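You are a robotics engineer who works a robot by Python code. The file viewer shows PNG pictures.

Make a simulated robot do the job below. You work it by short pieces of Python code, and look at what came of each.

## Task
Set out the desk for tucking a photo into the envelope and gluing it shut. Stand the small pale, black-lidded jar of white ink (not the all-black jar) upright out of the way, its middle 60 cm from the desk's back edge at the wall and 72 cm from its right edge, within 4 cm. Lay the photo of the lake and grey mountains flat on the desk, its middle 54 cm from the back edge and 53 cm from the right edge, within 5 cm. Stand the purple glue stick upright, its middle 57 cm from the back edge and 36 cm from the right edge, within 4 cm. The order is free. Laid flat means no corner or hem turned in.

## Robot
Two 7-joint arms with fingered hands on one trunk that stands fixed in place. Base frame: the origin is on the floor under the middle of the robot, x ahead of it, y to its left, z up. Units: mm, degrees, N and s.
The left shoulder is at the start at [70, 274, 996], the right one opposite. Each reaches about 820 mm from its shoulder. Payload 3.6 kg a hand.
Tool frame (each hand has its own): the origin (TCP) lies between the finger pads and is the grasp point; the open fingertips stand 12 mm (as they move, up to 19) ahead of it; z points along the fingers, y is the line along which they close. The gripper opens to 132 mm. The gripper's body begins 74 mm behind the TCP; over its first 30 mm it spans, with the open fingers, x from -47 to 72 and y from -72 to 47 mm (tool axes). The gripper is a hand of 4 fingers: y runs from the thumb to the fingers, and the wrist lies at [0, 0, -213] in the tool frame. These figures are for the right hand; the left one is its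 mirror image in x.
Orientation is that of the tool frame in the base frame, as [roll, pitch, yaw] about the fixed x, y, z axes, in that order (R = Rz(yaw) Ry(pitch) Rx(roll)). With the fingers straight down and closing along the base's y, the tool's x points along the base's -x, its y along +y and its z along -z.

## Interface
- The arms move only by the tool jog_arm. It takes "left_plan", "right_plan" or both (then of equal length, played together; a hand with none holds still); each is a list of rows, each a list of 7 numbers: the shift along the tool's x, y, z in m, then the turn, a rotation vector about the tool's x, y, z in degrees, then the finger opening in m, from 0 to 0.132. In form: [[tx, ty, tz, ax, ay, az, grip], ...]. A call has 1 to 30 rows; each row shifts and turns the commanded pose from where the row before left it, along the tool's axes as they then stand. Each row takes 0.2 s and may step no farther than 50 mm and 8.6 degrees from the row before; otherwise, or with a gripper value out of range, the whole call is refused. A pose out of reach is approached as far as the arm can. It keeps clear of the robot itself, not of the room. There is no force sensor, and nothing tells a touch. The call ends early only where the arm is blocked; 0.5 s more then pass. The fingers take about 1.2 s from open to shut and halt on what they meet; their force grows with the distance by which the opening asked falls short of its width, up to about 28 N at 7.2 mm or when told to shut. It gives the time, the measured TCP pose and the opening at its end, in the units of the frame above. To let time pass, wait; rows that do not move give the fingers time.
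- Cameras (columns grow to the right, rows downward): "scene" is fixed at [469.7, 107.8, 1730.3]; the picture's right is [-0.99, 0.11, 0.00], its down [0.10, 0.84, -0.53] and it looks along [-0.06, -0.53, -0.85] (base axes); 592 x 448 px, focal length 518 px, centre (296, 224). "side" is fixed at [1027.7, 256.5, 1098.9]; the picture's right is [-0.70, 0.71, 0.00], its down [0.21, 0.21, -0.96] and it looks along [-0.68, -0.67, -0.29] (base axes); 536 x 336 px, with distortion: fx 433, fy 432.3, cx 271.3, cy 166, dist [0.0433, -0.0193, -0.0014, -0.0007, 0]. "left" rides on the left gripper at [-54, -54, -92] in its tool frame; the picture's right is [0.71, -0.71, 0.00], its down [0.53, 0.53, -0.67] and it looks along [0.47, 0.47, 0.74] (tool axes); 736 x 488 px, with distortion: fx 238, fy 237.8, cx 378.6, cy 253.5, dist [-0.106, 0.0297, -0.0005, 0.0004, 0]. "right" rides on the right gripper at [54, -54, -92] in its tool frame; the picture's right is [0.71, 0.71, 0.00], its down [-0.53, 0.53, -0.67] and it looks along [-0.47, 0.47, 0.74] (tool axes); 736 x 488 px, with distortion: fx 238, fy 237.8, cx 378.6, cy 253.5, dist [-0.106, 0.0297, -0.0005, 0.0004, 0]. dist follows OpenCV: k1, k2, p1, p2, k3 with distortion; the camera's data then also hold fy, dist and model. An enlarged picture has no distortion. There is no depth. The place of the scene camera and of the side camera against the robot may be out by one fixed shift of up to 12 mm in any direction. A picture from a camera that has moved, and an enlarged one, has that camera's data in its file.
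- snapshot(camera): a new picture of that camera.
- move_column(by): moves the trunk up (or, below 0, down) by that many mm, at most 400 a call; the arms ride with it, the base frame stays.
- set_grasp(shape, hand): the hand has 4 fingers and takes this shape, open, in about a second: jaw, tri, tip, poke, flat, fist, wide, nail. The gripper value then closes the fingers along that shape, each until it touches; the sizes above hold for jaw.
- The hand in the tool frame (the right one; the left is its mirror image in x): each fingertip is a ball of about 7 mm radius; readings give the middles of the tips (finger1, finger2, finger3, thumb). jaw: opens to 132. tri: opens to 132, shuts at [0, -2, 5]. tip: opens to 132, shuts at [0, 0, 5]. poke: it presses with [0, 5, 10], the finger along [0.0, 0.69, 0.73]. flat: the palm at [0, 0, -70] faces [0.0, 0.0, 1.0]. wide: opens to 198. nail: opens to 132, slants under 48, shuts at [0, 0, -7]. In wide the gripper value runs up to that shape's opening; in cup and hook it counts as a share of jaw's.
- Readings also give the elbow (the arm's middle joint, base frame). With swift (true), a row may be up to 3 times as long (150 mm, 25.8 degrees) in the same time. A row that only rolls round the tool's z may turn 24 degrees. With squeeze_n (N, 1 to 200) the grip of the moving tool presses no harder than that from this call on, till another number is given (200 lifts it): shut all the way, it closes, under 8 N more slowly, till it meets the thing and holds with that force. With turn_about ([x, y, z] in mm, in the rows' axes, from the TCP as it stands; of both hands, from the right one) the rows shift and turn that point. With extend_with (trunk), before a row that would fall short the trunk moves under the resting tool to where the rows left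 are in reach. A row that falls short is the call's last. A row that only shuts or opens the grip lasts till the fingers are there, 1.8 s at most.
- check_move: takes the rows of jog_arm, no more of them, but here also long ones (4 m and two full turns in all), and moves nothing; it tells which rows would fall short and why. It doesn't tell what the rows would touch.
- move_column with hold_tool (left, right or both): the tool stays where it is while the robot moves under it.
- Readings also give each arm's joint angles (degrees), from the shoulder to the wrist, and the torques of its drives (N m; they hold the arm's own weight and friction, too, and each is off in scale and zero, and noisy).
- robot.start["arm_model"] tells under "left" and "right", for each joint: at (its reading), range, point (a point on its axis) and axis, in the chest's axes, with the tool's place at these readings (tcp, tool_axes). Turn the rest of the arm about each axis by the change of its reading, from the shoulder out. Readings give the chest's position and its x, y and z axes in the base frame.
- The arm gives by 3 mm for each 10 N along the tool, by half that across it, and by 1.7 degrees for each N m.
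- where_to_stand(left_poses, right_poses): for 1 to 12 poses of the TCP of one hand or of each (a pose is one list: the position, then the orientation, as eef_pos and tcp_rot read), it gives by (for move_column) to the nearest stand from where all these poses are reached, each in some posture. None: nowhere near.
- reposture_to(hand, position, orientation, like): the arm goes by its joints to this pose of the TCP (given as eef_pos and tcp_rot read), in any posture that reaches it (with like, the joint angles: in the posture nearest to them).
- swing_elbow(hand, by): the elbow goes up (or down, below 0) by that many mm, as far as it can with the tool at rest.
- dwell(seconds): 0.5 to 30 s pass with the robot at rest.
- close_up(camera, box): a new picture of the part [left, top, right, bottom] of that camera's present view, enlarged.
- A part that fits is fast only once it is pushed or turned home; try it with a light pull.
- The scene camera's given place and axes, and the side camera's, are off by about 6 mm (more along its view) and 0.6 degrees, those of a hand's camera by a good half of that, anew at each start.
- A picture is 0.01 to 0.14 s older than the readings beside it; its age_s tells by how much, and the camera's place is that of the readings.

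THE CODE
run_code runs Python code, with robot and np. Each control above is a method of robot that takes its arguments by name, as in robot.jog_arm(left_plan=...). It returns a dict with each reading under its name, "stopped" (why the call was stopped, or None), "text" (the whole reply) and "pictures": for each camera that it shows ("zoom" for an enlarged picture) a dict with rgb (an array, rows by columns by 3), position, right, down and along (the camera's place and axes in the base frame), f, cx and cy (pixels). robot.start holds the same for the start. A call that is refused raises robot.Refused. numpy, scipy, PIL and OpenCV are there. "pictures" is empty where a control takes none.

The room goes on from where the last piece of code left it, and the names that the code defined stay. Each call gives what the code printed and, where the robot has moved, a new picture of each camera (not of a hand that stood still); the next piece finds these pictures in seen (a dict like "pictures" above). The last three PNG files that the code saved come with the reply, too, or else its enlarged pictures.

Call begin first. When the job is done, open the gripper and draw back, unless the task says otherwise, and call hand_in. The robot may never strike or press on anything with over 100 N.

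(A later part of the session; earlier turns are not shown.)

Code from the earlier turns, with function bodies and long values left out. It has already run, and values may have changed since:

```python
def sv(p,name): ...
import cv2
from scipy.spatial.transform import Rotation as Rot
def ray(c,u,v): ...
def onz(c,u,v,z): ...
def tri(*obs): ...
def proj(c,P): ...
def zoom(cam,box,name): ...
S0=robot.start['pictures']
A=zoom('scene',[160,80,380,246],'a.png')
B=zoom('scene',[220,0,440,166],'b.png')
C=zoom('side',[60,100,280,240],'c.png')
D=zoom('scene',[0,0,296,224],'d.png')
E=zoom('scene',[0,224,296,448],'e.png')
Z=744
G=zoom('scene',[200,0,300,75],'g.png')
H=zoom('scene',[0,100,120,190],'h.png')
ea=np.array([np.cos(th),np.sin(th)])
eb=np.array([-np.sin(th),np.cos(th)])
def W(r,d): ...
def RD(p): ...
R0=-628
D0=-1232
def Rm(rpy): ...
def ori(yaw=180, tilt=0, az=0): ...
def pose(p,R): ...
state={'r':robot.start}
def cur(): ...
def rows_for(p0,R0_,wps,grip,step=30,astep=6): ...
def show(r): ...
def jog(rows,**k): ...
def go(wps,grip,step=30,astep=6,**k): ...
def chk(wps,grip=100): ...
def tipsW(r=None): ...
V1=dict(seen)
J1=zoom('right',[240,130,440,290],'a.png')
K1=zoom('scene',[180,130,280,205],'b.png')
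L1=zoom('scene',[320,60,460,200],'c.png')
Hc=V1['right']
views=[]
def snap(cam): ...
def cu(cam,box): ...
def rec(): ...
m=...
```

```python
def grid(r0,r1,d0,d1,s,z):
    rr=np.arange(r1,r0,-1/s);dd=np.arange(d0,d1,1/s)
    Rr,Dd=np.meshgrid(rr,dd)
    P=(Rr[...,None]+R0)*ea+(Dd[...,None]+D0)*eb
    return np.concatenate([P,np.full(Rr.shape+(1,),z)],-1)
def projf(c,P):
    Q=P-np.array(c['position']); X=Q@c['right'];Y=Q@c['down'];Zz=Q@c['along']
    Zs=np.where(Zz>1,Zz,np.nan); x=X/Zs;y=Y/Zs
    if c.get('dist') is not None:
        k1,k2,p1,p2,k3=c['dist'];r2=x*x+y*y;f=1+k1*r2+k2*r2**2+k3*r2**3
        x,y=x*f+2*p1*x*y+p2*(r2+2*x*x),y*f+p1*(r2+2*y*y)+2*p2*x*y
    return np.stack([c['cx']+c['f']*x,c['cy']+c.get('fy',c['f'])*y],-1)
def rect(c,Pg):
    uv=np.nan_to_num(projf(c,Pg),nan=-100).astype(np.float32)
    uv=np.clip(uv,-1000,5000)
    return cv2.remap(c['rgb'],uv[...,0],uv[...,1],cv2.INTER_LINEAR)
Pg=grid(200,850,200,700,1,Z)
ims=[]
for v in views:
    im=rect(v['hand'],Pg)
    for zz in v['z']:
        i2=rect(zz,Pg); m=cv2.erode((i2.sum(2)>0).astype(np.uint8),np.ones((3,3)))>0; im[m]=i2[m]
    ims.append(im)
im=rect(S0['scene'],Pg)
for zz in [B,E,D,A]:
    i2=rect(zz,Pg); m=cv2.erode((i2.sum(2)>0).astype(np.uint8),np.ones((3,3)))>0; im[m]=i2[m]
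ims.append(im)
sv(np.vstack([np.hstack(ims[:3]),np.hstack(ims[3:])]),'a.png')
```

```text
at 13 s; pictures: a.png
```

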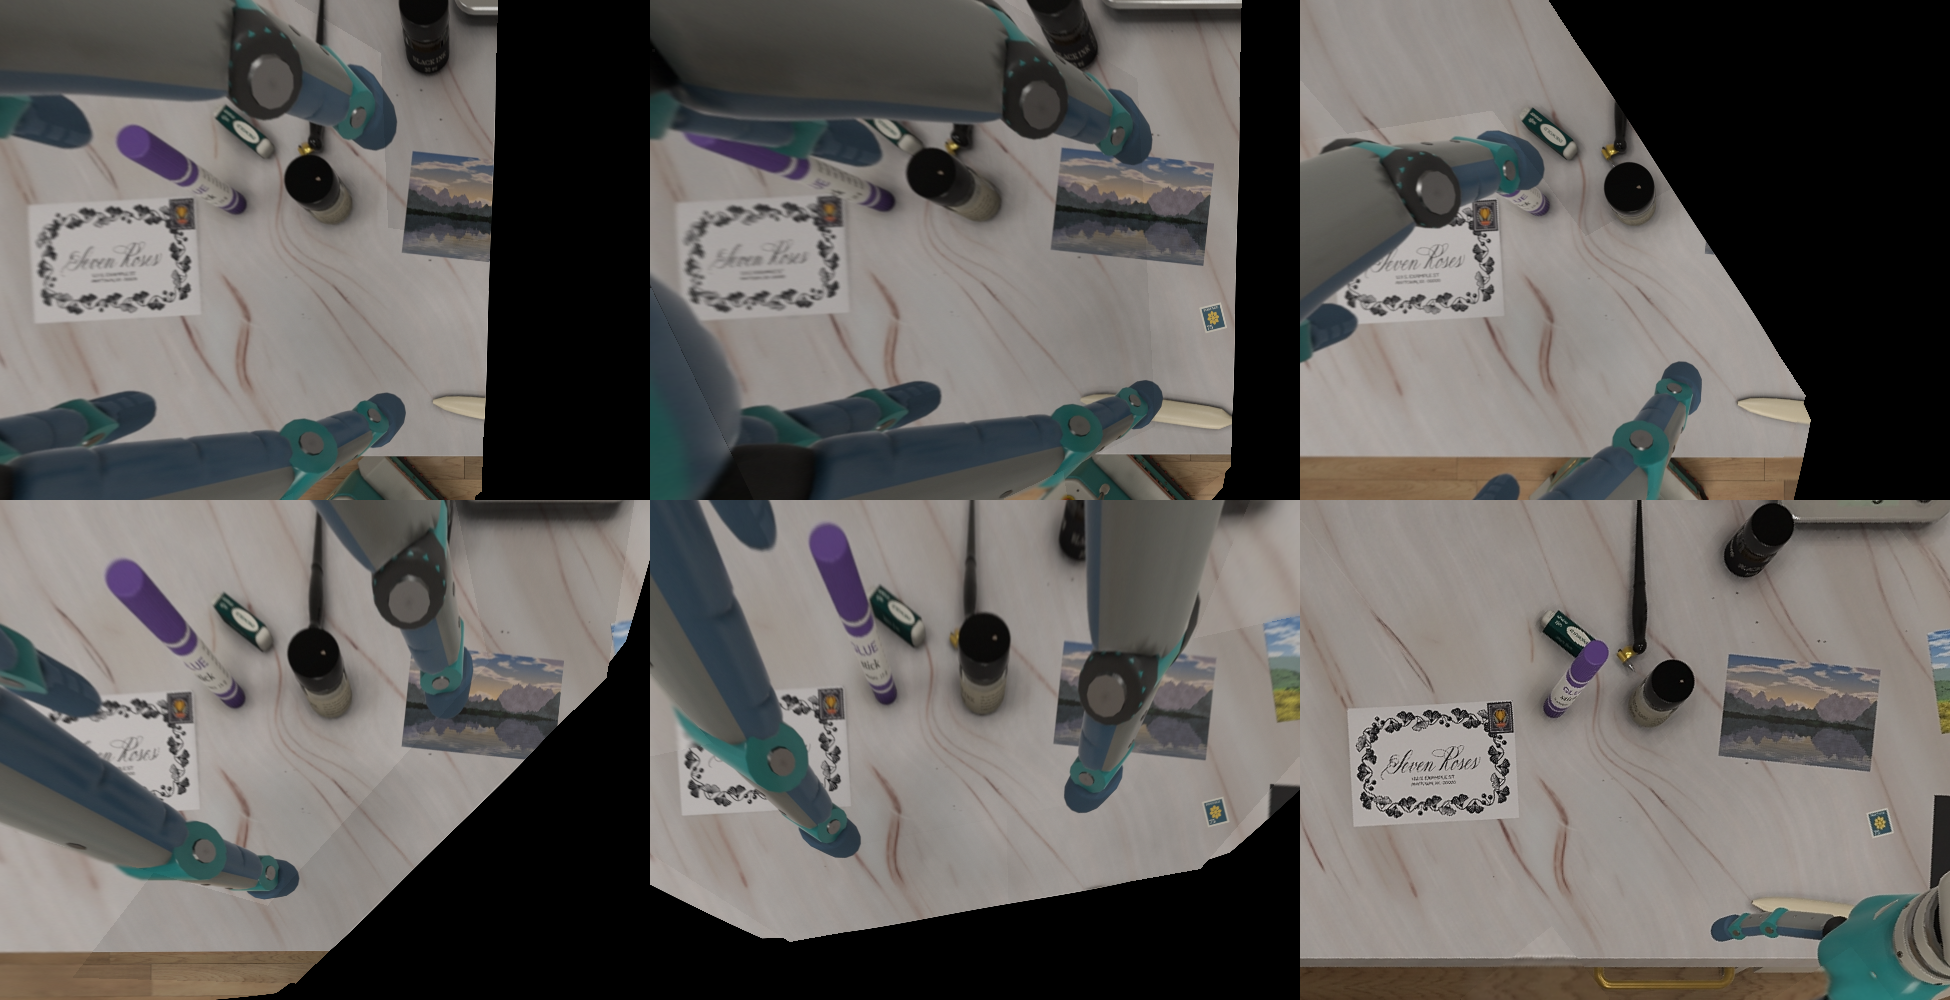

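```python
from scipy.optimize import least_squares
def hp(im):
    g=cv2.cvtColor(im,cv2.COLOR_RGB2GRAY).astype(np.float32); g=cv2.GaussianBlur(g,(0,0),1.0)
    return g-cv2.GaussianBlur(g,(0,0),8)
G_=[hp(i) for i in ims]
# feature spots in the scene rectification
pts=[(199,217),(215,310),(60,215),(62,318),(90,240),(130,265),(195,290),(150,310),(120,305),(160,215),(268,325),(258,350),(265,375),(430,165),(428,245),(470,185),(480,240),(520,190),(570,175),(565,262),(530,245),(581,323),(300,270),(370,305),(490,265),(522,141),(35,100),(220,365)]
hw=14
obs=[]
for j,(x,y) in enumerate(pts):
    T=G_[5][y-hw:y+hw+1,x-hw:x+hw+1]
    ob=[(5,x,y,1)]
    for i in range(5):
        x0=x-18;y0=y-6;s=14
        if x0-hw-s<0 or x0+hw+s>=650: continue
        S=G_[i][y0-hw-s:y0+hw+s+1,x0-hw-s:x0+hw+s+1]
        m=cv2.matchTemplate(S,T,cv2.TM_CCOEFF_NORMED); _,mv,_,(mx,my)=cv2.minMaxLoc(m)
        if mv>0.75 and 0<mx<2*s and 0<my<2*s:
            dx=0.5*(m[my,mx-1]-m[my,mx+1])/(m[my,mx-1]-2*mv+m[my,mx+1]);dy=0.5*(m[my-1,mx]-m[my+1,mx])/(m[my-1,mx]-2*mv+m[my+1,mx])
            ob.append((i,x0-s+mx+dx,y0-s+my+dy,mv))
    obs.append(ob)
    print((x,y),[(o[0],round(o[1]-x,1),round(o[2]-y,1)) for o in ob[1:]])
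def g2w(x,y): return np.array([*W(850-x,200+y),Z])
cams=[v['hand'] for v in views]+[S0['scene']]
def adj(c,dp,dr,Rt=None):
    Rt=Rt or Rot.identity()
    Q=Rot.from_rotvec(Rt.apply(np.radians(dr))); c2=dict(c)
    c2['position']=np.array(c['position'])+Rt.apply(dp)
    for k in ('right','down','along'): c2[k]=Q.apply(c[k])
    return c2
good=[o for o in obs if len(o)>=3]
def res(x):
    out=[]
    for ob in good:
        Ps=[]
        for (i,u,v,_) in ob:
            o=np.array(cams[i]['position']); d=g2w(u,v)-o
            if i<5: Rt=views[i]['R'];dp=Rt.apply(x[0:3])+x[13+3*i:16+3*i];Q=Rot.from_rotvec(Rt.apply(np.radians(x[3:6])))
            else: dp=x[6:9];Q=Rot.from_rotvec(np.radians(x[9:12]))
            o=o+dp;d=Q.apply(d);Ps.append((o+d*(x[12]-o[2])/d[2])[:2])
        Ps=np.array(Ps);out+=list(((Ps-Ps.mean(0))/0.6).ravel())
    return np.array(out+list(x[0:3]/2.5)+list(x[3:6]/0.3)+list(x[6:9]/8)+list(x[9:12]/0.5)+list(x[13:]/0.5))
x0=np.zeros(28);x0[12]=Z
sol=least_squares(res,x0,loss='soft_l1');X=sol.x
np.set_printoptions(precision=2,suppress=True)
print(X, np.median(np.abs(sol.fun))*0.6); print(np.sqrt(np.diag(np.linalg.inv(sol.jac.T@sol.jac))))
```

```text
(199, 217) [(0, np.float32(-18.3), np.float32(-3.3)), (1, np.float32(-20.5), np.float32(-6.0)), (2, np.float32(-15.1), np.float32(-1.8)), (3, np.float32(-20.4), np.float32(-9.4)), (4, np.float32(-19.1), np.float32(-13.5))]
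(215, 310) [(0, np.float32(-18.9), np.float32(-3.4)), (1, np.float32(-20.6), np.float32(-5.8)), (2, np.float32(-15.2), np.float32(-2.0)), (3, np.float32(-20.3), np.float32(-8.8)), (4, np.float32(-18.5), np.float32(-12.9))]
(60, 215) [(0, np.float32(-19.2), np.float32(-3.7)), (1, np.float32(-21.7), np.float32(-5.6))]
(62, 318) [(0, np.float32(-19.4), np.float32(-3.2)), (4, np.float32(-22.0), np.float32(-11.4))]
(90, 240) [(0, np.float32(-19.2), np.float32(-3.7)), (1, np.float32(-21.5), np.float32(-6.0))]
(130, 265) [(0, np.float32(-19.0), np.float32(-3.3)), (1, np.float32(-20.7), np.float32(-5.7)), (2, np.float32(-15.2), np.float32(-1.9))]
(195, 290) [(0, np.float32(-18.9), np.float32(-3.1)), (1, np.float32(-21.0), np.float32(-5.5)), (2, np.float32(-15.5), np.float32(-1.6)), (3, np.float32(-20.6), np.float32(-8.6)), (4, np.float32(-18.9), np.float32(-12.2))]
(150, 310) [(0, np.float32(-19.1), np.float32(-3.0)), (1, np.float32(-21.3), np.float32(-5.2)), (2, np.float32(-15.6), np.float32(-1.4))]
(120, 305) [(0, np.float32(-19.2), np.float32(-3.0)), (1, np.float32(-21.5), np.float32(-5.1)), (2, np.float32(-15.7), np.float32(-1.3)), (4, np.float32(-21.0), np.float32(-11.2))]
(160, 215) [(0, np.float32(-18.3), np.float32(-3.6)), (1, np.float32(-20.0), np.float32(-6.1)), (3, np.float32(-20.9), np.float32(-9.6)), (4, np.float32(-19.7), np.float32(-13.6))]
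(268, 325) [(0, np.float32(-17.7), np.float32(-3.7)), (1, np.float32(-19.0), np.float32(-5.6)), (2, np.float32(-14.5), np.float32(-1.6)), (3, np.float32(-18.2), np.float32(-8.2)), (4, np.float32(-16.9), np.float32(-11.3))]
(258, 350) [(0, np.float32(-17.8), np.float32(-1.6)), (1, np.float32(-19.1), np.float32(-5.9)), (2, np.float32(-14.9), np.float32(0.5)), (4, np.float32(-17.0), np.float32(-11.2))]
(265, 375) [(0, np.float32(-17.9), np.float32(-3.1)), (2, np.float32(-14.9), np.float32(-2.5)), (4, np.float32(-17.0), np.float32(-10.4))]
(430, 165) [(0, np.float32(-16.3), np.float32(-3.0)), (1, np.float32(-17.3), np.float32(-6.2)), (4, np.float32(-15.0), np.float32(-13.0))]
(428, 245) [(0, np.float32(-16.6), np.float32(-2.9)), (1, np.float32(-17.6), np.float32(-6.0)), (3, np.float32(-16.8), np.float32(-9.2)), (4, np.float32(-15.1), np.float32(-12.1))]
(470, 185) [(0, np.float32(-16.5), np.float32(-2.9)), (1, np.float32(-17.3), np.float32(-6.2))]
(480, 240) [(0, np.float32(-16.7), np.float32(-2.7)), (1, np.float32(-17.5), np.float32(-5.8)), (3, np.float32(-16.7), np.float32(-9.2))]
(520, 190) [(1, np.float32(-16.6), np.float32(-6.3)), (3, np.float32(-16.5), np.float32(-9.2))]
(570, 175) [(1, np.float32(-16.6), np.float32(-6.4)), (3, np.float32(-16.5), np.float32(-9.3)), (4, np.float32(-14.2), np.float32(-12.0))]
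(565, 262) [(1, np.float32(-16.9), np.float32(-5.8)), (4, np.float32(-14.4), np.float32(-11.3))]
(530, 245) [(1, np.float32(-17.1), np.float32(-5.8)), (3, np.float32(-17.0), np.float32(-9.6)), (4, np.float32(-14.3), np.float32(-11.6))]
(581, 323) [(1, np.float32(-16.9), np.float32(-5.2)), (4, np.float32(-14.5), np.float32(-11.0))]
(300, 270) [(0, np.float32(-16.8), np.float32(-3.2)), (1, np.float32(-18.4), np.float32(-5.7)), (2, np.float32(-14.2), np.float32(-1.9)), (3, np.float32(-17.7), np.float32(-9.2)), (4, np.float32(-16.2), np.float32(-11.8))]
(370, 305) [(0, np.float32(-17.1), np.float32(-3.0)), (1, np.float32(-17.6), np.float32(-5.5)), (2, np.float32(-14.1), np.float32(-1.9)), (3, np.float32(-19.2), np.float32(-10.8)), (4, np.float32(-16.1), np.float32(-11.9))]
(490, 265) [(0, np.float32(-27.4), np.float32(-3.7)), (1, np.float32(-17.5), np.float32(-5.9)), (3, np.float32(-16.2), np.float32(-9.0))]
(522, 141) [(3, np.float32(-16.5), np.float32(-9.4))]
(35, 100) []
(220, 365) [(0, np.float32(-17.9), np.float32(-3.2)), (1, np.float32(-20.0), np.float32(-5.9)), (2, np.float32(-14.2), np.float32(-0.8))]
[  0.68  -4.18  -0.04   0.19  -0.13  -0.4    6.96   1.83  -0.33   0.01
  -0.04   0.44 747.08   0.48  -0.74   0.43  -0.2    0.7   -0.03  -0.03
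  -0.17  -0.14  -0.     0.52   0.07  -0.16  -0.21  -0.26] 0.1513378912603116
[0.69 0.85 2.43 0.08 0.06 0.24 4.64 3.97 4.91 0.17 0.19 0.24 2.77 0.4
 0.47 0.38 0.49 0.81 0.37 0.46 0.5  0.43 0.36 0.45 0.34 0.46 0.51 0.36]
at 13 s; pictures: none, as the robot has not moved
```

```python
Z=747.1
def HC(c,R): return adj(c,X[0:3],X[3:6],R)
def SC(c): return adj(c,X[6:9],X[9:12])
def comp(v,Pg):
    im=rect(HC(v['hand'],v['R']),Pg)
    for zz in v['z']:
        i2=rect(HC(zz,v['R']),Pg); m=cv2.erode((i2.sum(2)>0).astype(np.uint8),np.ones((3,3)))>0; im[m]=i2[m]
    return im
def gridlines(im,r0,r1,d0,d1,s,st=10):
    im=im.copy()
    for r in range(int(np.ceil(r0/st))*st,int(r1),st):
        x=int(round((r1-r)*s)); im[::4,min(x,im.shape[1]-1)]=(0,255,0); cv2.putText(im,str(r),(x-10,10),0,0.3,(255,255,0))
    for d in range(int(np.ceil(d0/st))*st,int(d1),st):
        y=int(round((d-d0)*s)); im[min(y,im.shape[0]-1),::4]=(0,255,0); cv2.putText(im,str(d),(0,y+3),0,0.3,(255,255,0))
    return im
rows=[]
for (box,z) in [((480,560,365,445),793),((575,655,360,440),835)]:
    Pg=grid(*box,4,z)
    rows.append(np.hstack([gridlines(im,*box,4) for im in [comp(views[i],Pg) for i in (0,2,3,4)]+[rect(SC(K1),Pg)]]))
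sv(np.vstack(rows),'a.png')
for a in [(H,132,364),(H,590,28),(H,360,195),(G,70,216),(G,335,24),(G,420,50),(G,590,135),(B,300,108),(B,460,189),(E,270,445),(E,590,81),(A,414,446),(A,580,265)]:
    print(a[1:],RD(onz(SC(a[0]),a[1],a[2],Z)))
```

```text
(132, 364) [859.47  -3.7 ]
(590, 28) [571.6   -3.83]
(360, 195) [722.02  -4.7 ]
(70, 216) [221.52  -7.45]
(335, 24) [26.58 -6.41]
(420, 50) [15.29 41.53]
(590, 135) [ 13.39 151.63]
(300, 108) [ 16.3  271.57]
(460, 189) [ 13.85 474.2 ]
(270, 445) [1104.53  656.27]
(590, 81) [646.31 647.96]
(414, 446) [584.26 650.54]
(580, 265) [347.73 651.35]
at 13 s; pictures: a.png
```

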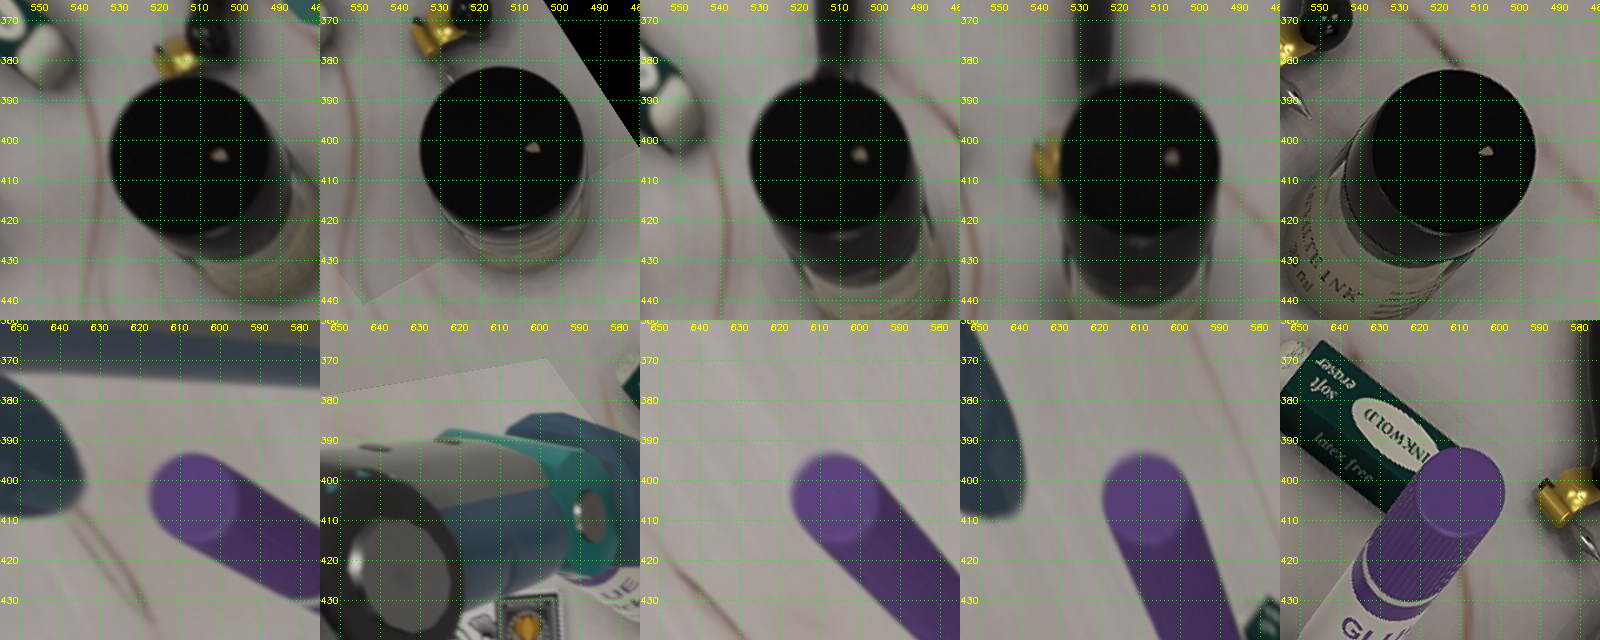

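```python
r=go([([430,-560,890],ori(135,8,-45))],41)
r=jog([[0,0,0,0,0,0,0.041]])
c=proj(S0['side'],cur()[0])[0]; p1=cu('side',[c[0]-56,c[1]-55,c[0]+56,c[1]+15]); h1=snap('right')
r=jog([[0,0,0,0,0,0,0.020]])
p2=cu('side',[c[0]-56,c[1]-55,c[0]+56,c[1]+15])
sv(np.hstack([p1['rgb'],p2['rgb']]),'a.png'); sv(h1,'b.png')
JAR=W(515,402);GLUE=W(608.5,402.5);print(JAR,GLUE)
for nm,p in [('jar',[*JAR,775]),('jarup',[*JAR,830]),('glue',[*GLUE,810]),('glueup',[*GLUE,865])]:
    for t in [0,3,5,7,9,12,15]:
        pp,R=cur(); az=np.degrees(np.arctan2(p[1]+284,p[0]-52))
        c=robot.check_move(right_plan=rows_for(pp,R,[(p,ori(135,t,az))],60,4000,360))
        print(nm,t,c['text'].split('\n')[0][:200])
        if c['text'].startswith('every'): break
```

```text
t 15.0 stop None pos [429.3, -561.2, 888.7] rot [179.7, 7.8, 134.8] w 49.5
  q [-11.0, 130.9, 4.1, 90.9, -55.1, 68.3, 137.1] tq [6.2, 10.14, 3.99, -3.47, -0.01, -0.05, 0.06] elbow [123.6, -518.9, 1162.0] chest [28.7, -0.9, 973.0]
  tips [[30.0, -0.1, 6.0], [-0.3, 30.1, 6.0], [-29.7, 0.2, 5.7], [0.2, -33.8, 4.5]]
t 15.8 stop None pos [429.4, -561.1, 888.9] rot [179.6, 7.9, 134.8] w 41.0
  q [-11.0, 130.9, 4.0, 91.0, -55.1, 68.3, 137.2] tq [6.17, 10.51, 4.13, -3.45, -0.03, -0.02, 0.06] elbow [123.6, -518.9, 1162.0] chest [28.7, -1.0, 973.0]
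  tips [[26.0, 0.1, 5.2], [0.1, 25.2, 5.1], [-25.5, 0.2, 4.2], [-0.1, -27.7, 5.1]]
t 17.1 stop None pos [429.4, -561.1, 888.9] rot [179.6, 7.9, 134.8] w 17.8
  q [-11.0, 130.9, 4.0, 91.0, -55.1, 68.3, 137.3] tq [6.09, 10.1, 4.3, -3.36, -0.11, -0.03, 0.08] elbow [123.6, -518.9, 1162.0] chest [28.7, -1.0, 973.0]
  tips [[13.0, -0.1, 3.7], [0.4, 11.7, 4.3], [-12.6, 0.0, 4.0], [-0.8, -15.7, 5.2]]
[ 505.83 -667.69] [ 571.71 -601.33]
jar 0 right hand would fall short: row 1 (row 1: joint 1, 2 at its end (1 is at the shoulder); short by 37.0 mm and 2.0 degrees; another posture of the arm reaches the last pose; with extend_with the robot 
jar 3 right hand would fall short: row 1 (row 1: joint 1, 2 at its end (1 is at the shoulder); short by 28.0 mm and 1.0 degrees; another posture of the arm reaches the last pose; with extend_with the robot 
jar 5 right hand would fall short: row 1 (row 1: joint 1, 2 at its end (1 is at the shoulder); short by 21.0 mm and 1.0 degrees; another posture of the arm reaches the last pose; with extend_with the robot 
jar 7 right hand would fall short: row 1 (row 1: joint 1, 2 at its end (1 is at the shoulder); short by 14.0 mm and 0.0 degrees; another posture of the arm reaches the last pose; with extend_with the robot 
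jar 9 right hand would fall short: row 1 (row 1: joint 1, 2 at its end (1 is at the shoulder); short by 7.0 mm and 0.0 degrees; another posture of the arm reaches the last pose; with extend_with the robot l
jar 12 every row is in reach
jarup 0 right hand would fall short: row 1 (row 1: joint 1, 2 at its end (1 is at the shoulder); short by 25.0 mm and 1.0 degrees; another posture of the arm reaches the last pose; with extend_with the robot 
jarup 3 right hand would fall short: row 1 (row 1: joint 1, 2 at its end (1 is at the shoulder); short by 16.0 mm and 1.0 degrees; another posture of the arm reaches the last pose; with extend_with the robot 
jarup 5 right hand would fall short: row 1 (row 1: joint 1, 2 at its end (1 is at the shoulder); short by 9.0 mm and 0.0 degrees; another posture of the arm reaches the last pose; with extend_with the robot l
jarup 7 every row is in reach
glue 0 right hand would fall short: row 1 (row 1: joint 1, 2 at its end (1 is at the shoulder); short by 52.0 mm and 3.0 degrees; another posture of the arm reaches the last pose; with extend_with the robot 
glue 3 right hand would fall short: row 1 (row 1: joint 1, 2 at its end (1 is at the shoulder); short by 44.0 mm and 1.0 degrees; another posture of the arm reaches the last pose; with extend_with the robot 
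glue 5 right hand would fall short: row 1 (row 1: joint 1, 2 at its end (1 is at the shoulder); short by 39.0 mm and 1.0 degrees; another posture of the arm reaches the last pose; with extend_with the robot 
glue 7 right hand would fall short: row 1 (row 1: joint 1, 2 at its end (1 is at the shoulder); short by 33.0 mm and 0.0 degrees; another posture of the arm reaches the last pose; with extend_with the robot 
glue 9 right hand would fall short: row 1 (row 1: joint 1, 2 at its end (1 is at the shoulder); short by 27.0 mm and 0.0 degrees; another posture of the arm reaches the last pose; with extend_with the robot 
glue 12 right hand would fall short: row 1 (row 1: joint 1, 2 at its end (1 is at the shoulder); short by 17.0 mm and 0.0 degrees; another posture of the arm reaches the last pose; with extend_with the robot 
glue 15 right hand would fall short: row 1 (row 1: joint 1, 2 at its end (1 is at the shoulder); short by 6.0 mm and 0.0 degrees; another posture of the arm reaches the last pose; with extend_with the robot l
glueup 0 right hand would fall short: row 1 (row 1: joint 1, 2 at its end (1 is at the shoulder); short by 44.0 mm and 2.0 degrees; another posture of the arm reaches the last pose; with extend_with the robot 
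glueup 3 right hand would fall short: row 1 (row 1: joint 1, 2 at its end (1 is at the shoulder); short by 37.0 mm and 1.0 degrees; another posture of the arm reaches the last pose; with extend_with the robot 
glueup 5 right hand would fall short: row 1 (row 1: joint 1, 2 at its end (1 is at the shoulder); short by 31.0 mm and 1.0 degrees; another posture of the arm reaches the last pose; with extend_with the robot 
glueup 7 right hand would fall short: row 1 (row 1: joint 1, 2 at its end (1 is at the shoulder); short by 26.0 mm and 0.0 degrees; another posture of the arm reaches the last pose; with extend_with the robot 
glueup 9 right hand would fall short: row 1 (row 1: joint 1, 2 at its end (1 is at the shoulder); short by 20.0 mm and 0.0 degrees; another posture of the arm reaches the last pose; with extend_with the robot 
glueup 12 right hand would fall short: row 1 (row 1: joint 1, 2 at its end (1 is at the shoulder); short by 9.0 mm and 0.0 degrees; another posture of the arm reaches the last pose; with extend_with the robot l
glueup 15 every row is in reach
at 17 s; pictures: scene, right, side, a.png, b.png
```

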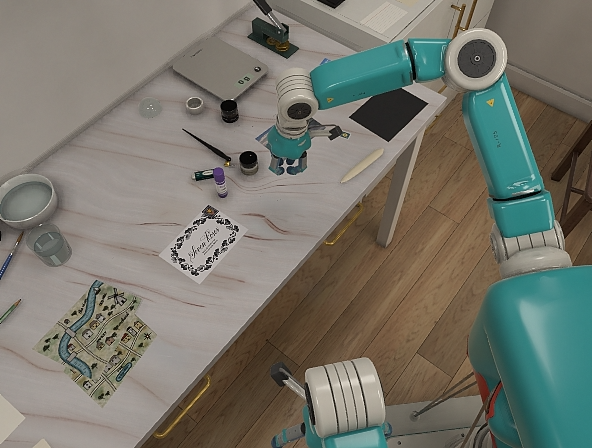

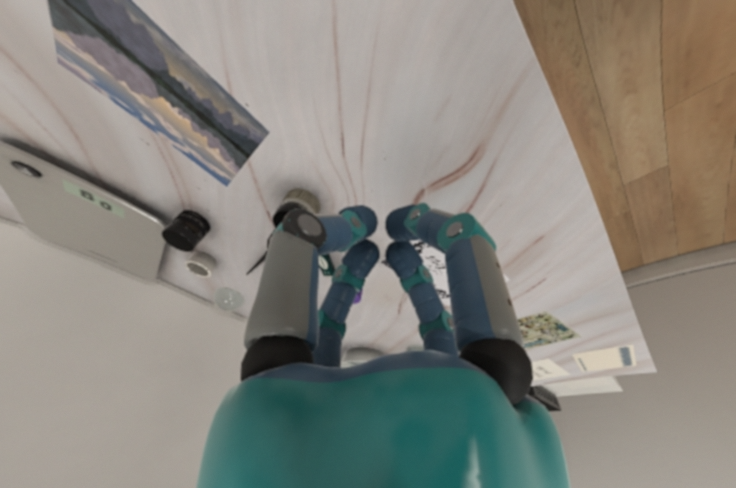

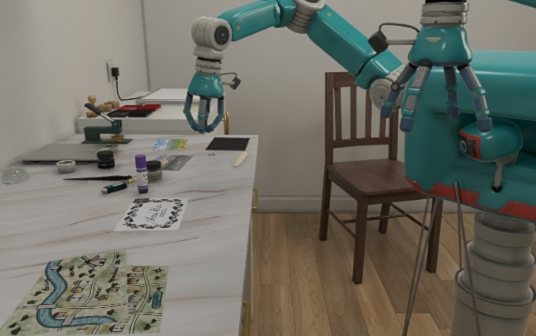

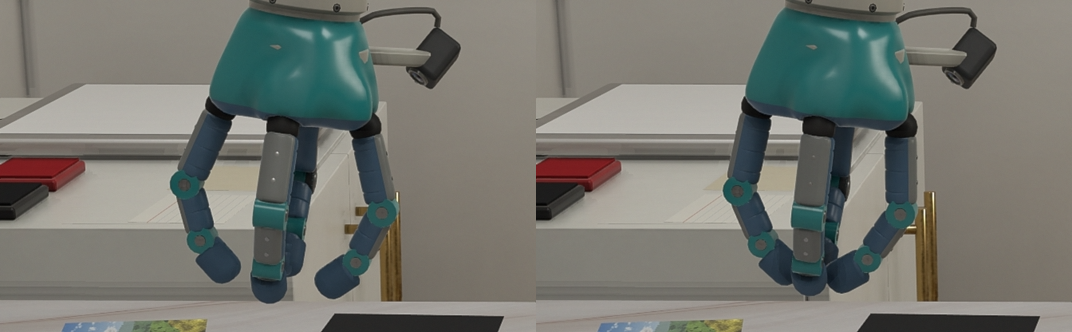

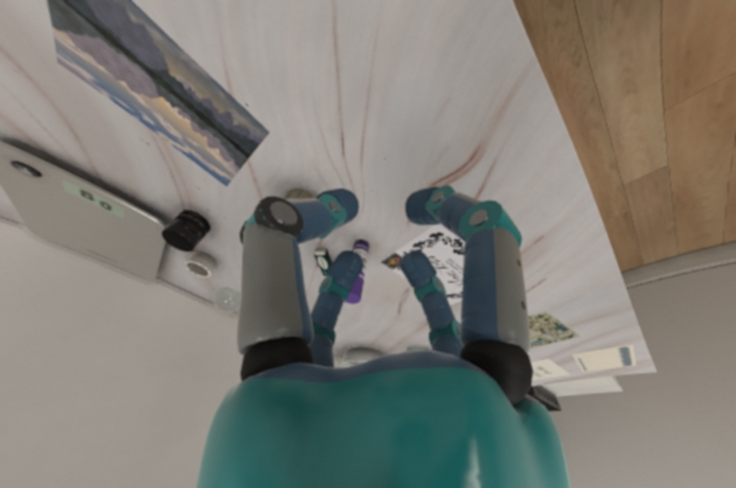

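```python
AM=robot.start['arm_model']['right']
q0=np.array(AM['at']);PT=np.array(AM['point']);AX=np.array(AM['axis']);AX/=np.linalg.norm(AX,axis=1)[:,None];RG=np.array(AM['range'])
def chest():
    r=state['r'];return np.array(r['chest position']),np.array(r['chest axes']).T
def fk(q,full=False):
    R=np.eye(3);t=np.zeros(3);pts=[]
    for i in range(7):
        pts.append(R@PT[i]+t)
        Ri=Rot.from_rotvec(AX[i]*np.radians(q[i]-q0[i])).as_matrix()
        t=t+R@(PT[i]-Ri@PT[i]);R=R@Ri
    cp,cR=chest()
    p=cR@(R@np.array(AM['tcp'])+t)+cp;Rt=cR@R@np.array(AM['tool_axes']).T
    if full: return p,Rot.from_matrix(Rt),np.array(pts)@cR.T+cp
    return p,Rot.from_matrix(Rt)
q=state['r']['right_joint angles'];p,R,pts=fk(q,True);print(p,R.as_euler('xyz',degrees=True),pts[3])
def ik(p,R,qi,mid=0.0):
    def f(q):
        pp,RR=fk(q);return np.concatenate([pp-p,np.degrees((RR*R.inv()).as_rotvec())*4,mid*((q-RG.mean(1))/(RG[:,1]-RG[:,0])*2)**4])
    s=least_squares(f,np.clip(qi,RG[:,0]+.1,RG[:,1]-.1),bounds=(RG[:,0],RG[:,1]),max_nfev=80)
    return s.x,np.linalg.norm(s.fun[:6])
rng=np.random.default_rng(0)
for nm,p,t in [('jar',[*JAR,775],3),('jar',[*JAR,775],7),('glue',[*GLUE,810],7),('glue',[*GLUE,810],10)]:
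    az=np.degrees(np.arctan2(p[1]+284,p[0]-52));print(nm,t)
    for qi in [q,[60,60,-20,40,-80,90,50],[30,70,30,40,-100,90,50],[100,50,-80,40,50,-90,0],[90,50,20,40,-150,90,0],[80,50,90,40,0,-90,0]]:
        s,e=ik(np.array(p),ori(135,t,az),np.array(qi,float),1.0);print('  ',s.round(0),round(e,1),fk(s,True)[2][3].round(0))
pp,R=cur();print(robot.check_move(right_plan=rows_for(pp,R,[([*GLUE,810],ori(135,0,0))],60,4000,360))['text'])
```

```text
[ 426.99 -561.51  889.87] [179.63   7.88 134.68] [ 123.42 -520.27 1161.86]
jar 3
   [-66. 147.  15.  48. -16.  60. 102.] 23.1 [ 245. -487. 1082.]
   [ 75.  81. -75.  47. -78.  82. 117.] 0.0 [ 233. -545. 1008.]
   [ 70.  80. -64.  47. -84.  85. 118.] 0.0 [ 231. -547.  996.]
   [ 76.  81. -77.  47. 103. -81. -63.] 0.0 [ 233. -545. 1010.]
   [ 63.  77. -46.  46. -96.  90. 118.] 0.0 [ 231. -547.  975.]
   [  54.   62.    2.   46.   43. -106.  -70.] 0.0 [ 253. -524.  915.]
jar 7
   [-66. 147.  15.  49. -17.  57. 103.] 12.9 [ 245. -487. 1082.]
   [ 71.  85. -70.  55. -82.  78. 122.] 0.0 [ 214. -556. 1008.]
   [ 64.  83. -56.  55. -89.  82. 122.] 0.0 [ 212. -558.  992.]
   [ 73.  85. -74.  55. 100. -77. -58.] 0.0 [ 214. -555. 1013.]
   [  54.   78.  -33.   54. -102.   90.  121.] 0.0 [ 214. -556.  961.]
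   [  49.   69.   -8.   54.   57. -100.  -63.] 0.1 [ 225. -544.  921.]
glue 7
   [-66. 147.  37.  49. -38.  62. 119.] 26.3 [ 251. -479. 1086.]
   [ 89.  75. -86.  48. -77.  80. 126.] 0.0 [ 270. -515. 1031.]
   [ 80.  74. -68.  48. -88.  85. 127.] 0.0 [ 269. -519. 1010.]
   [ 86.  75. -81.  48. 100. -81. -53.] 0.0 [ 269. -517. 1026.]
   [  71.   70.  -44.   47. -104.   93.  126.] 0.0 [ 272. -518.  979.]
   [  64.   60.  -13.   47.   50. -103.  -59.] 0.1 [ 285. -501.  941.]
glue 10
   [-66. 147.  37.  50. -39.  60. 120.] 18.7 [ 251. -479. 1086.]
   [ 84.  77. -78.  54. -83.  79. 130.] 0.0 [ 256. -527. 1025.]
   [ 79.  76. -67.  54. -89.  82. 130.] 0.0 [ 256. -529. 1011.]
   [ 85.  78. -79.  54.  98. -78. -50.] 0.0 [ 256. -527. 1027.]
   [  69.   73.  -46.   54. -102.   89.  130.] 0.0 [ 258. -529.  981.]
   [  60.   57.   -2.   53.   41. -105.  -60.] 0.0 [ 283. -499.  917.]
right hand would fall short: row 1 (row 1: joint 1, 2 at its end (1 is at the shoulder); short by 52.0 mm and 3.0 degrees; another posture of the arm reaches the last pose; with extend_with the robot looks for a place from which the rows are in reach)
right fingertips at the last pose, as now bent (base frame): [[563.0, -592.0, 806.0], [582.0, -591.0, 806.0], [581.0, -610.0, 806.0], [561.0, -611.0, 805.0]]
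at 17 s; pictures: scene, side
```

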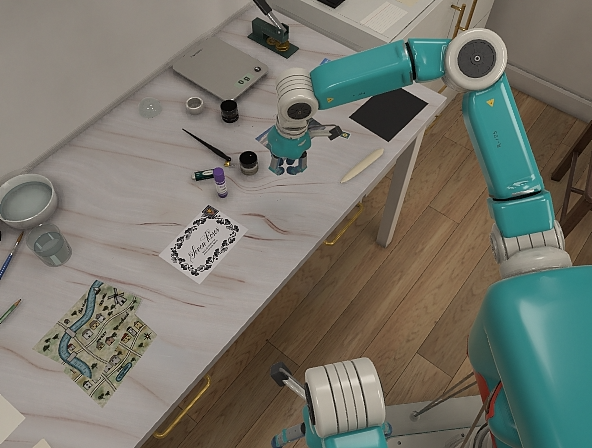

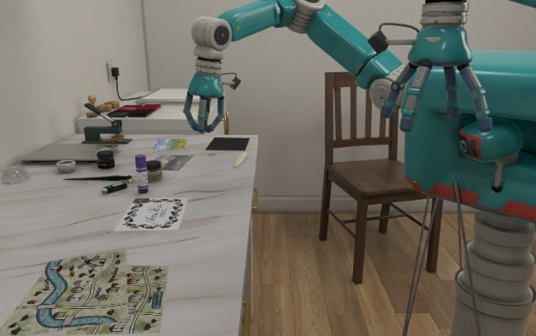

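```python
for nm,p,t in [('jar',[*JAR,775],0),('jarup',[*JAR,860],0),('glue',[*GLUE,810],0),('glueup',[*GLUE,870],0),('ph',[*W(365,408),757],0),('jt',[*W(734.5,595),775],0),('gt',[*W(374.5,562),810],0),('mid',[420,-480,950],0)]:
    s,e=ik(np.array(p),ori(160,t,-45),np.array([70,80,-64,47,-84,85,100.]),1.0);print(nm,s.round(0),round(e,1),fk(s,True)[2][3].round(0))
print(s)
r=go([([420,-480,950],ori(160,0,0))],70)
```

```text
jar [ 82.  78. -89.  39. -69.  83.  87.] 0.0 [ 252. -532. 1015.]
jarup [ 96.  78. -97.  34. -68.  92.  85.] 0.0 [ 258. -520. 1054.]
glue [ 91.  64. -93.  26. -69.  89.  90.] 0.0 [ 311. -475. 1020.]
glueup [ 95.  59. -75.  12. -88.  99.  83.] 1.1 [ 330. -446. 1038.]
ph [ 68.  88. -84.  36. -63.  80.  70.] 0.0 [ 192. -567. 1006.]
jt [ 98.  74. -97.  90. -75.  74. 143.] 0.0 [ 275. -504. 1059.]
gt [ 54. 124. -72.  98. -62.  68.  95.] 0.0 [  36. -560. 1117.]
mid [120. 100. -97.  98. -69.  99. 131.] 0.0 [ 146. -557. 1109.]
[120.17  99.73 -97.47  97.73 -68.63  98.71 131.26]
t 18.6 stop None pos [418.7, -478.8, 948.9] rot [-179.9, -0.2, 160.2] w 70.1
  q [-10.7, 136.0, 14.6, 90.9, -46.0, 81.9, 117.9] tq [6.64, 8.51, 3.85, -3.82, 0.05, 0.15, 0.05] elbow [129.9, -497.2, 1182.0] chest [28.7, -1.0, 973.0]
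  tips [[41.6, 0.7, 5.2], [-0.4, 40.6, 4.9], [-41.7, 0.2, 5.2], [-0.1, -42.0, 4.7]]
at 19 s; pictures: scene, right, side
```

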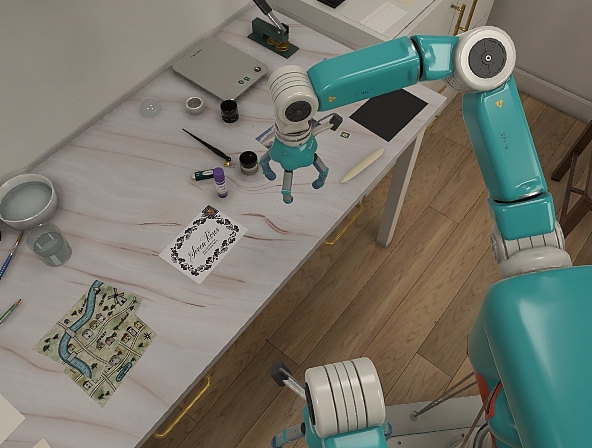

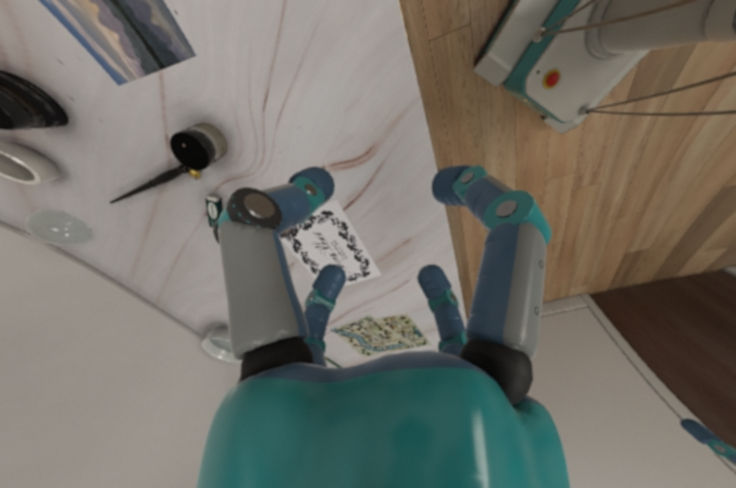

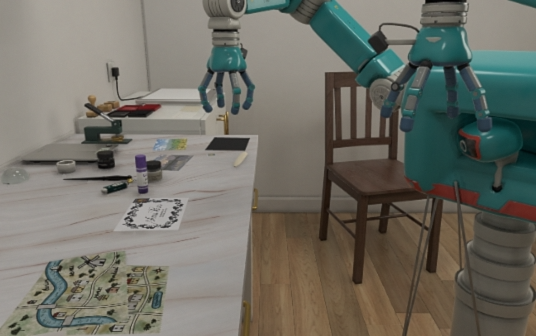

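```python
qa=np.array(state['r']['right_joint angles'])
qb,e=ik(np.array([440,-480,960.]),ori(160,0,0),np.array([100,90,-70,95,-80,100,125.]),0.0);print(qb,e)
for s in np.linspace(0,1,9):
    p,R,pts=fk(qa+(qb-qa)*s,True);print(p.round(0),R.as_matrix()[:,2],pts[3].round(0),pts[5].round(0))
```

```text
[103.21  95.6  -76.07  91.99 -71.25 103.93 131.24] 2.3574021855517676e-12
[ 418. -479.  950.] [-0.01 -0.   -1.  ] [ 131. -497. 1185.] [ 419. -478. 1163.]
[ 397. -518.  967.] [ 0.05  0.01 -1.  ] [  98. -518. 1174.] [ 388. -520. 1180.]
[ 381. -545.  968.] [ 0.08  0.04 -1.  ] [  77. -537. 1154.] [ 365. -554. 1181.]
[ 374. -558.  959.] [ 0.09  0.09 -0.99] [  69. -554. 1130.] [ 355. -576. 1171.]
[ 377. -557.  947.] [ 0.08  0.13 -0.99] [  75. -567. 1105.] [ 359. -585. 1157.]
[ 388. -546.  936.] [ 0.06  0.15 -0.99] [  92. -574. 1087.] [ 375. -578. 1146.]
[ 405. -526.  934.] [ 0.03  0.14 -0.99] [ 117. -574. 1078.] [ 398. -557. 1144.]
[ 424. -503.  941.] [ 0.01  0.09 -1.  ] [ 145. -568. 1080.] [ 422. -523. 1153.]
[ 440. -480.  960.] [ 0. -0. -1.] [ 172. -555. 1095.] [ 440. -480. 1173.]
at 19 s; pictures: none, as the robot has not moved
```

```python
r=robot.reposture_to(hand='right',position=[440,-480,960],orientation=[180,0,160],like=[float(x) for x in qb]);state['r']=r;show(r)
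Rj=ori(180,0,0)
c=chk([([*JAR,870],Rj),([*JAR,772],Rj)],70)
c=chk([([*JAR,870],Rj),([*GLUE,865],ori(180,3,-35)),([*GLUE,812],ori(180,3,-35))],70)
```

```text
t 22.9 stop None pos [440.1, -479.2, 960.7] rot [179.9, -0.3, 159.7] w 70.1
  q [101.5, 95.7, -73.6, 91.8, -71.2, 104.8, 131.5] tq [7.5, 2.58, 4.86, -1.28, 0.0, -0.05, 0.03] elbow [173.1, -555.8, 1093.3] chest [28.7, -0.9, 972.9]
  tips [[41.6, 0.7, 5.2], [-0.4, 40.6, 4.9], [-41.7, 0.2, 5.2], [-0.1, -42.0, 4.7]]
every row is in reach
right fingertips at the last pose, as now bent (base frame): [[467.0, -669.0, 767.0], [507.0, -628.0, 767.0], [550.0, -669.0, 767.0], [508.0, -711.0, 767.0]]
every row is in reach
right fingertips at the last pose, as now bent (base frame): [[532.0, -602.0, 805.0], [573.0, -561.0, 806.0], [615.0, -602.0, 809.0], [573.0, -644.0, 809.0]]
at 23 s; pictures: scene, right, side
```

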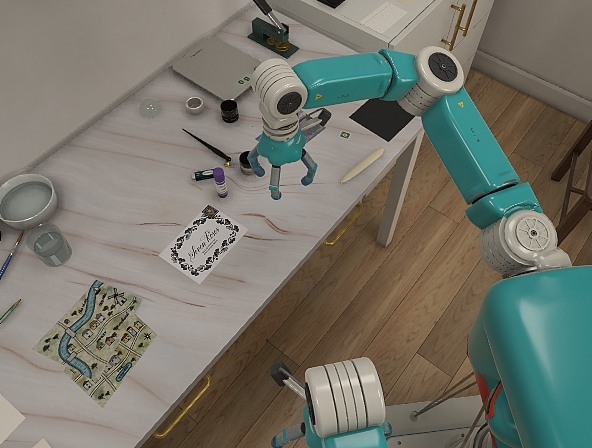

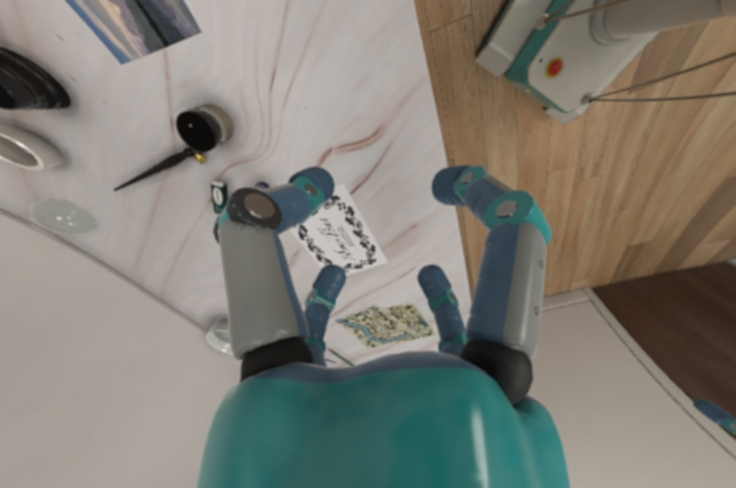

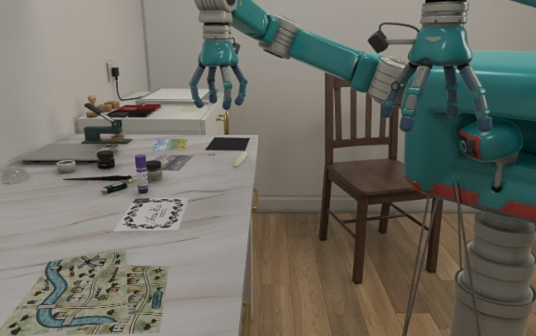

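```python
r=go([([*JAR,870],Rj),([*JAR,825],Rj)],66,step=25)
r=robot.dwell(seconds=0.5);state['r']=r;show(r)
def circ(c,xy,z,rad,im,col=(0,255,0)):
    t=np.linspace(0,2*np.pi,40);P=np.stack([xy[0]+rad*np.cos(t),xy[1]+rad*np.sin(t),0*t+z],1)
    for u in projf(c,P):
        if np.isfinite(u).all(): cv2.circle(im,(int(round(u[0])),int(round(u[1]))),1,col,-1)
def look(circles,box=(250,90,500,290),name='a.png'):
    z=HC(cu('right',box),cur()[1]);im=z['rgb'].copy()
    for cc in circles: circ(z,*cc,im)
    sv(im,name);return z
z=look([(JAR,790.5,20.5),(JAR,Z,20)])
c=proj(S0['side'],[*JAR,800])[0]; sv(cu('side',[c[0]-56,c[1]-40,c[0]+56,c[1]+30]),'b.png')
```

```text
t 25.6 stop None pos [507.0, -667.4, 826.6] rot [-180.0, 0.1, 180.0] w 66.7
  q [86.4, 79.4, -82.6, 37.9, -75.4, 90.6, 67.1] tq [9.85, 6.88, 3.64, -1.06, 0.04, -0.11, 0.07] elbow [253.2, -531.0, 1024.7] chest [30.4, -0.3, 969.7]
  tips [[39.4, 0.5, 5.3], [0.5, 39.7, 5.3], [-39.5, 0.6, 5.3], [-0.4, -38.6, 4.6]]
t 26.1 stop None pos [507.1, -667.5, 826.5] rot [-180.0, 0.2, 180.0] w 66.7
  q [86.4, 79.4, -82.6, 37.9, -75.4, 90.6, 67.1] tq [10.39, 7.14, 3.2, -1.39, 0.0, 0.02, 0.03] elbow [253.2, -531.0, 1024.7] chest [30.5, -0.5, 969.7]
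  tips [[39.4, 0.5, 5.3], [0.5, 39.7, 5.3], [-39.5, 0.6, 5.3], [-0.4, -38.6, 4.6]]
at 26 s; pictures: scene, right, side, a.png, b.png
```

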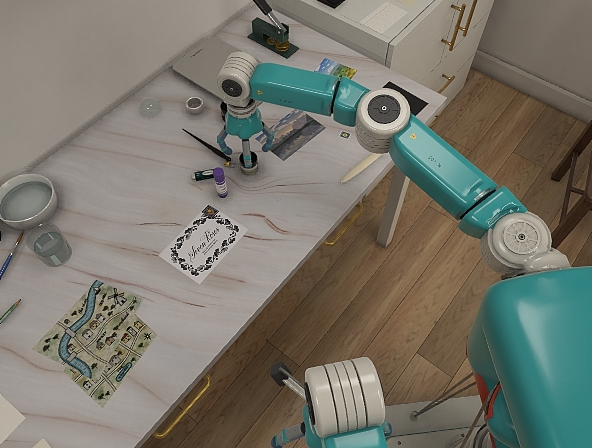

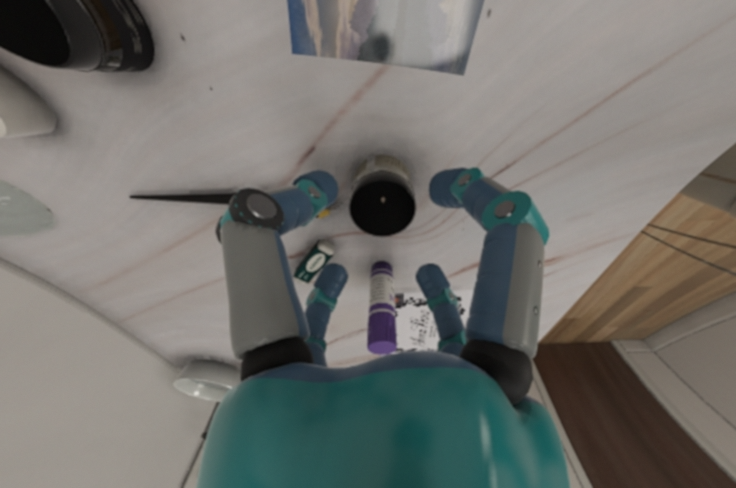

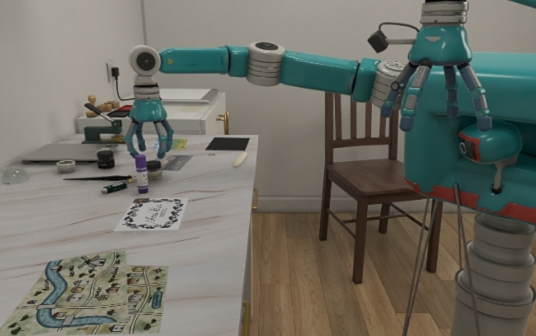

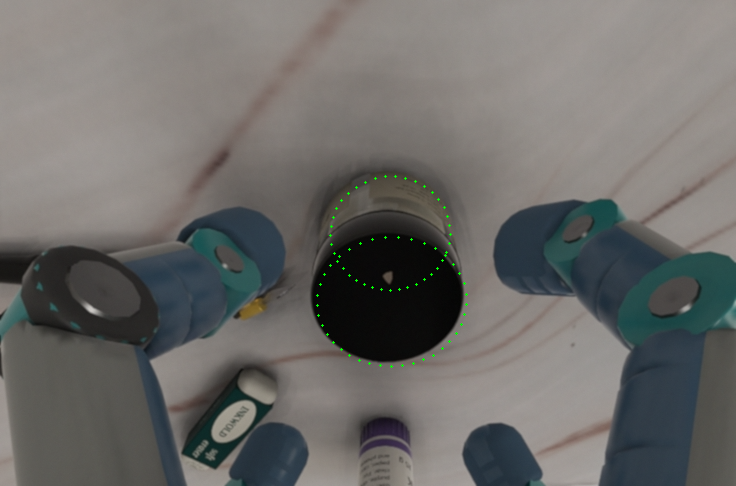

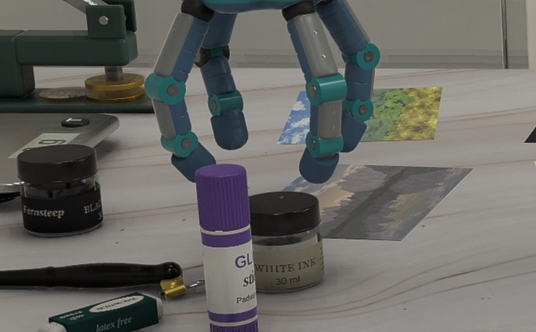

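```python
JAR=W(514.3,401.2)
Rj=ori(202,0,0)
r=go([([*JAR,822],Rj)],60,step=15,astep=5)
r=go([([*JAR,795],Rj)],60,step=10)
r=go([([*JAR,772],Rj)],60,step=6)
z=look([(JAR,790.5,20.5),(JAR,Z,20)],box=(250,140,500,340))
c=proj(S0['side'],[*JAR,780])[0]; sv(cu('side',[c[0]-48,c[1]-35,c[0]+48,c[1]+25]),'b.png')
c=proj(SC(S0['scene']),[*JAR,780])[0]; sv(cu('scene',[c[0]-50,c[1]-40,c[0]+50,c[1]+35]),'c.png')
print(JAR,tipsW())
```

```text
t 27.4 stop None pos [506.3, -669.7, 821.8] rot [180.0, -0.1, -157.6] w 58.9
  q [85.5, 78.7, -81.5, 36.5, -76.0, 90.9, 43.9] tq [10.31, 6.13, 3.11, -1.3, -0.01, 0.06, -0.05] elbow [251.5, -532.0, 1025.6] chest [30.5, -0.5, 969.7]
  tips [[37.0, 0.0, 5.9], [0.7, 37.6, 5.3], [-37.9, -0.4, 4.9], [0.6, -36.8, 5.5]]
t 28.4 stop None pos [504.8, -668.6, 793.9] rot [-179.8, 0.2, -158.2] w 58.9
  q [81.7, 79.7, -81.0, 40.4, -74.6, 86.9, 46.2] tq [10.15, 7.96, 3.41, -1.57, -0.09, -0.09, 0.1] elbow [245.8, -533.9, 1014.3] chest [30.6, -0.4, 969.7]
  tips [[37.0, 0.0, 5.9], [0.7, 37.6, 5.3], [-37.9, -0.4, 4.9], [0.6, -36.8, 5.5]]
t 29.5 stop None pos [506.5, -668.9, 772.7] rot [179.8, -0.3, -157.5] w 58.9
  q [79.3, 78.1, -81.0, 39.0, -74.1, 85.1, 45.2] tq [10.05, 8.48, 3.46, -1.61, 0.03, -0.05, 0.1] elbow [251.1, -533.9, 1002.5] chest [30.5, -0.5, 969.7]
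  tips [[37.0, 0.0, 5.9], [0.7, 37.6, 5.3], [-37.9, -0.4, 4.9], [0.6, -36.8, 5.5]]
[ 505.9  -668.75] [[ 472.28 -683.05  766.99]
 [ 491.43 -634.42  767.54]
 [ 541.64 -654.76  767.6 ]
 [ 519.99 -703.12  767.07]]
at 30 s; pictures: scene, right, side, a.png, b.png, c.png
```

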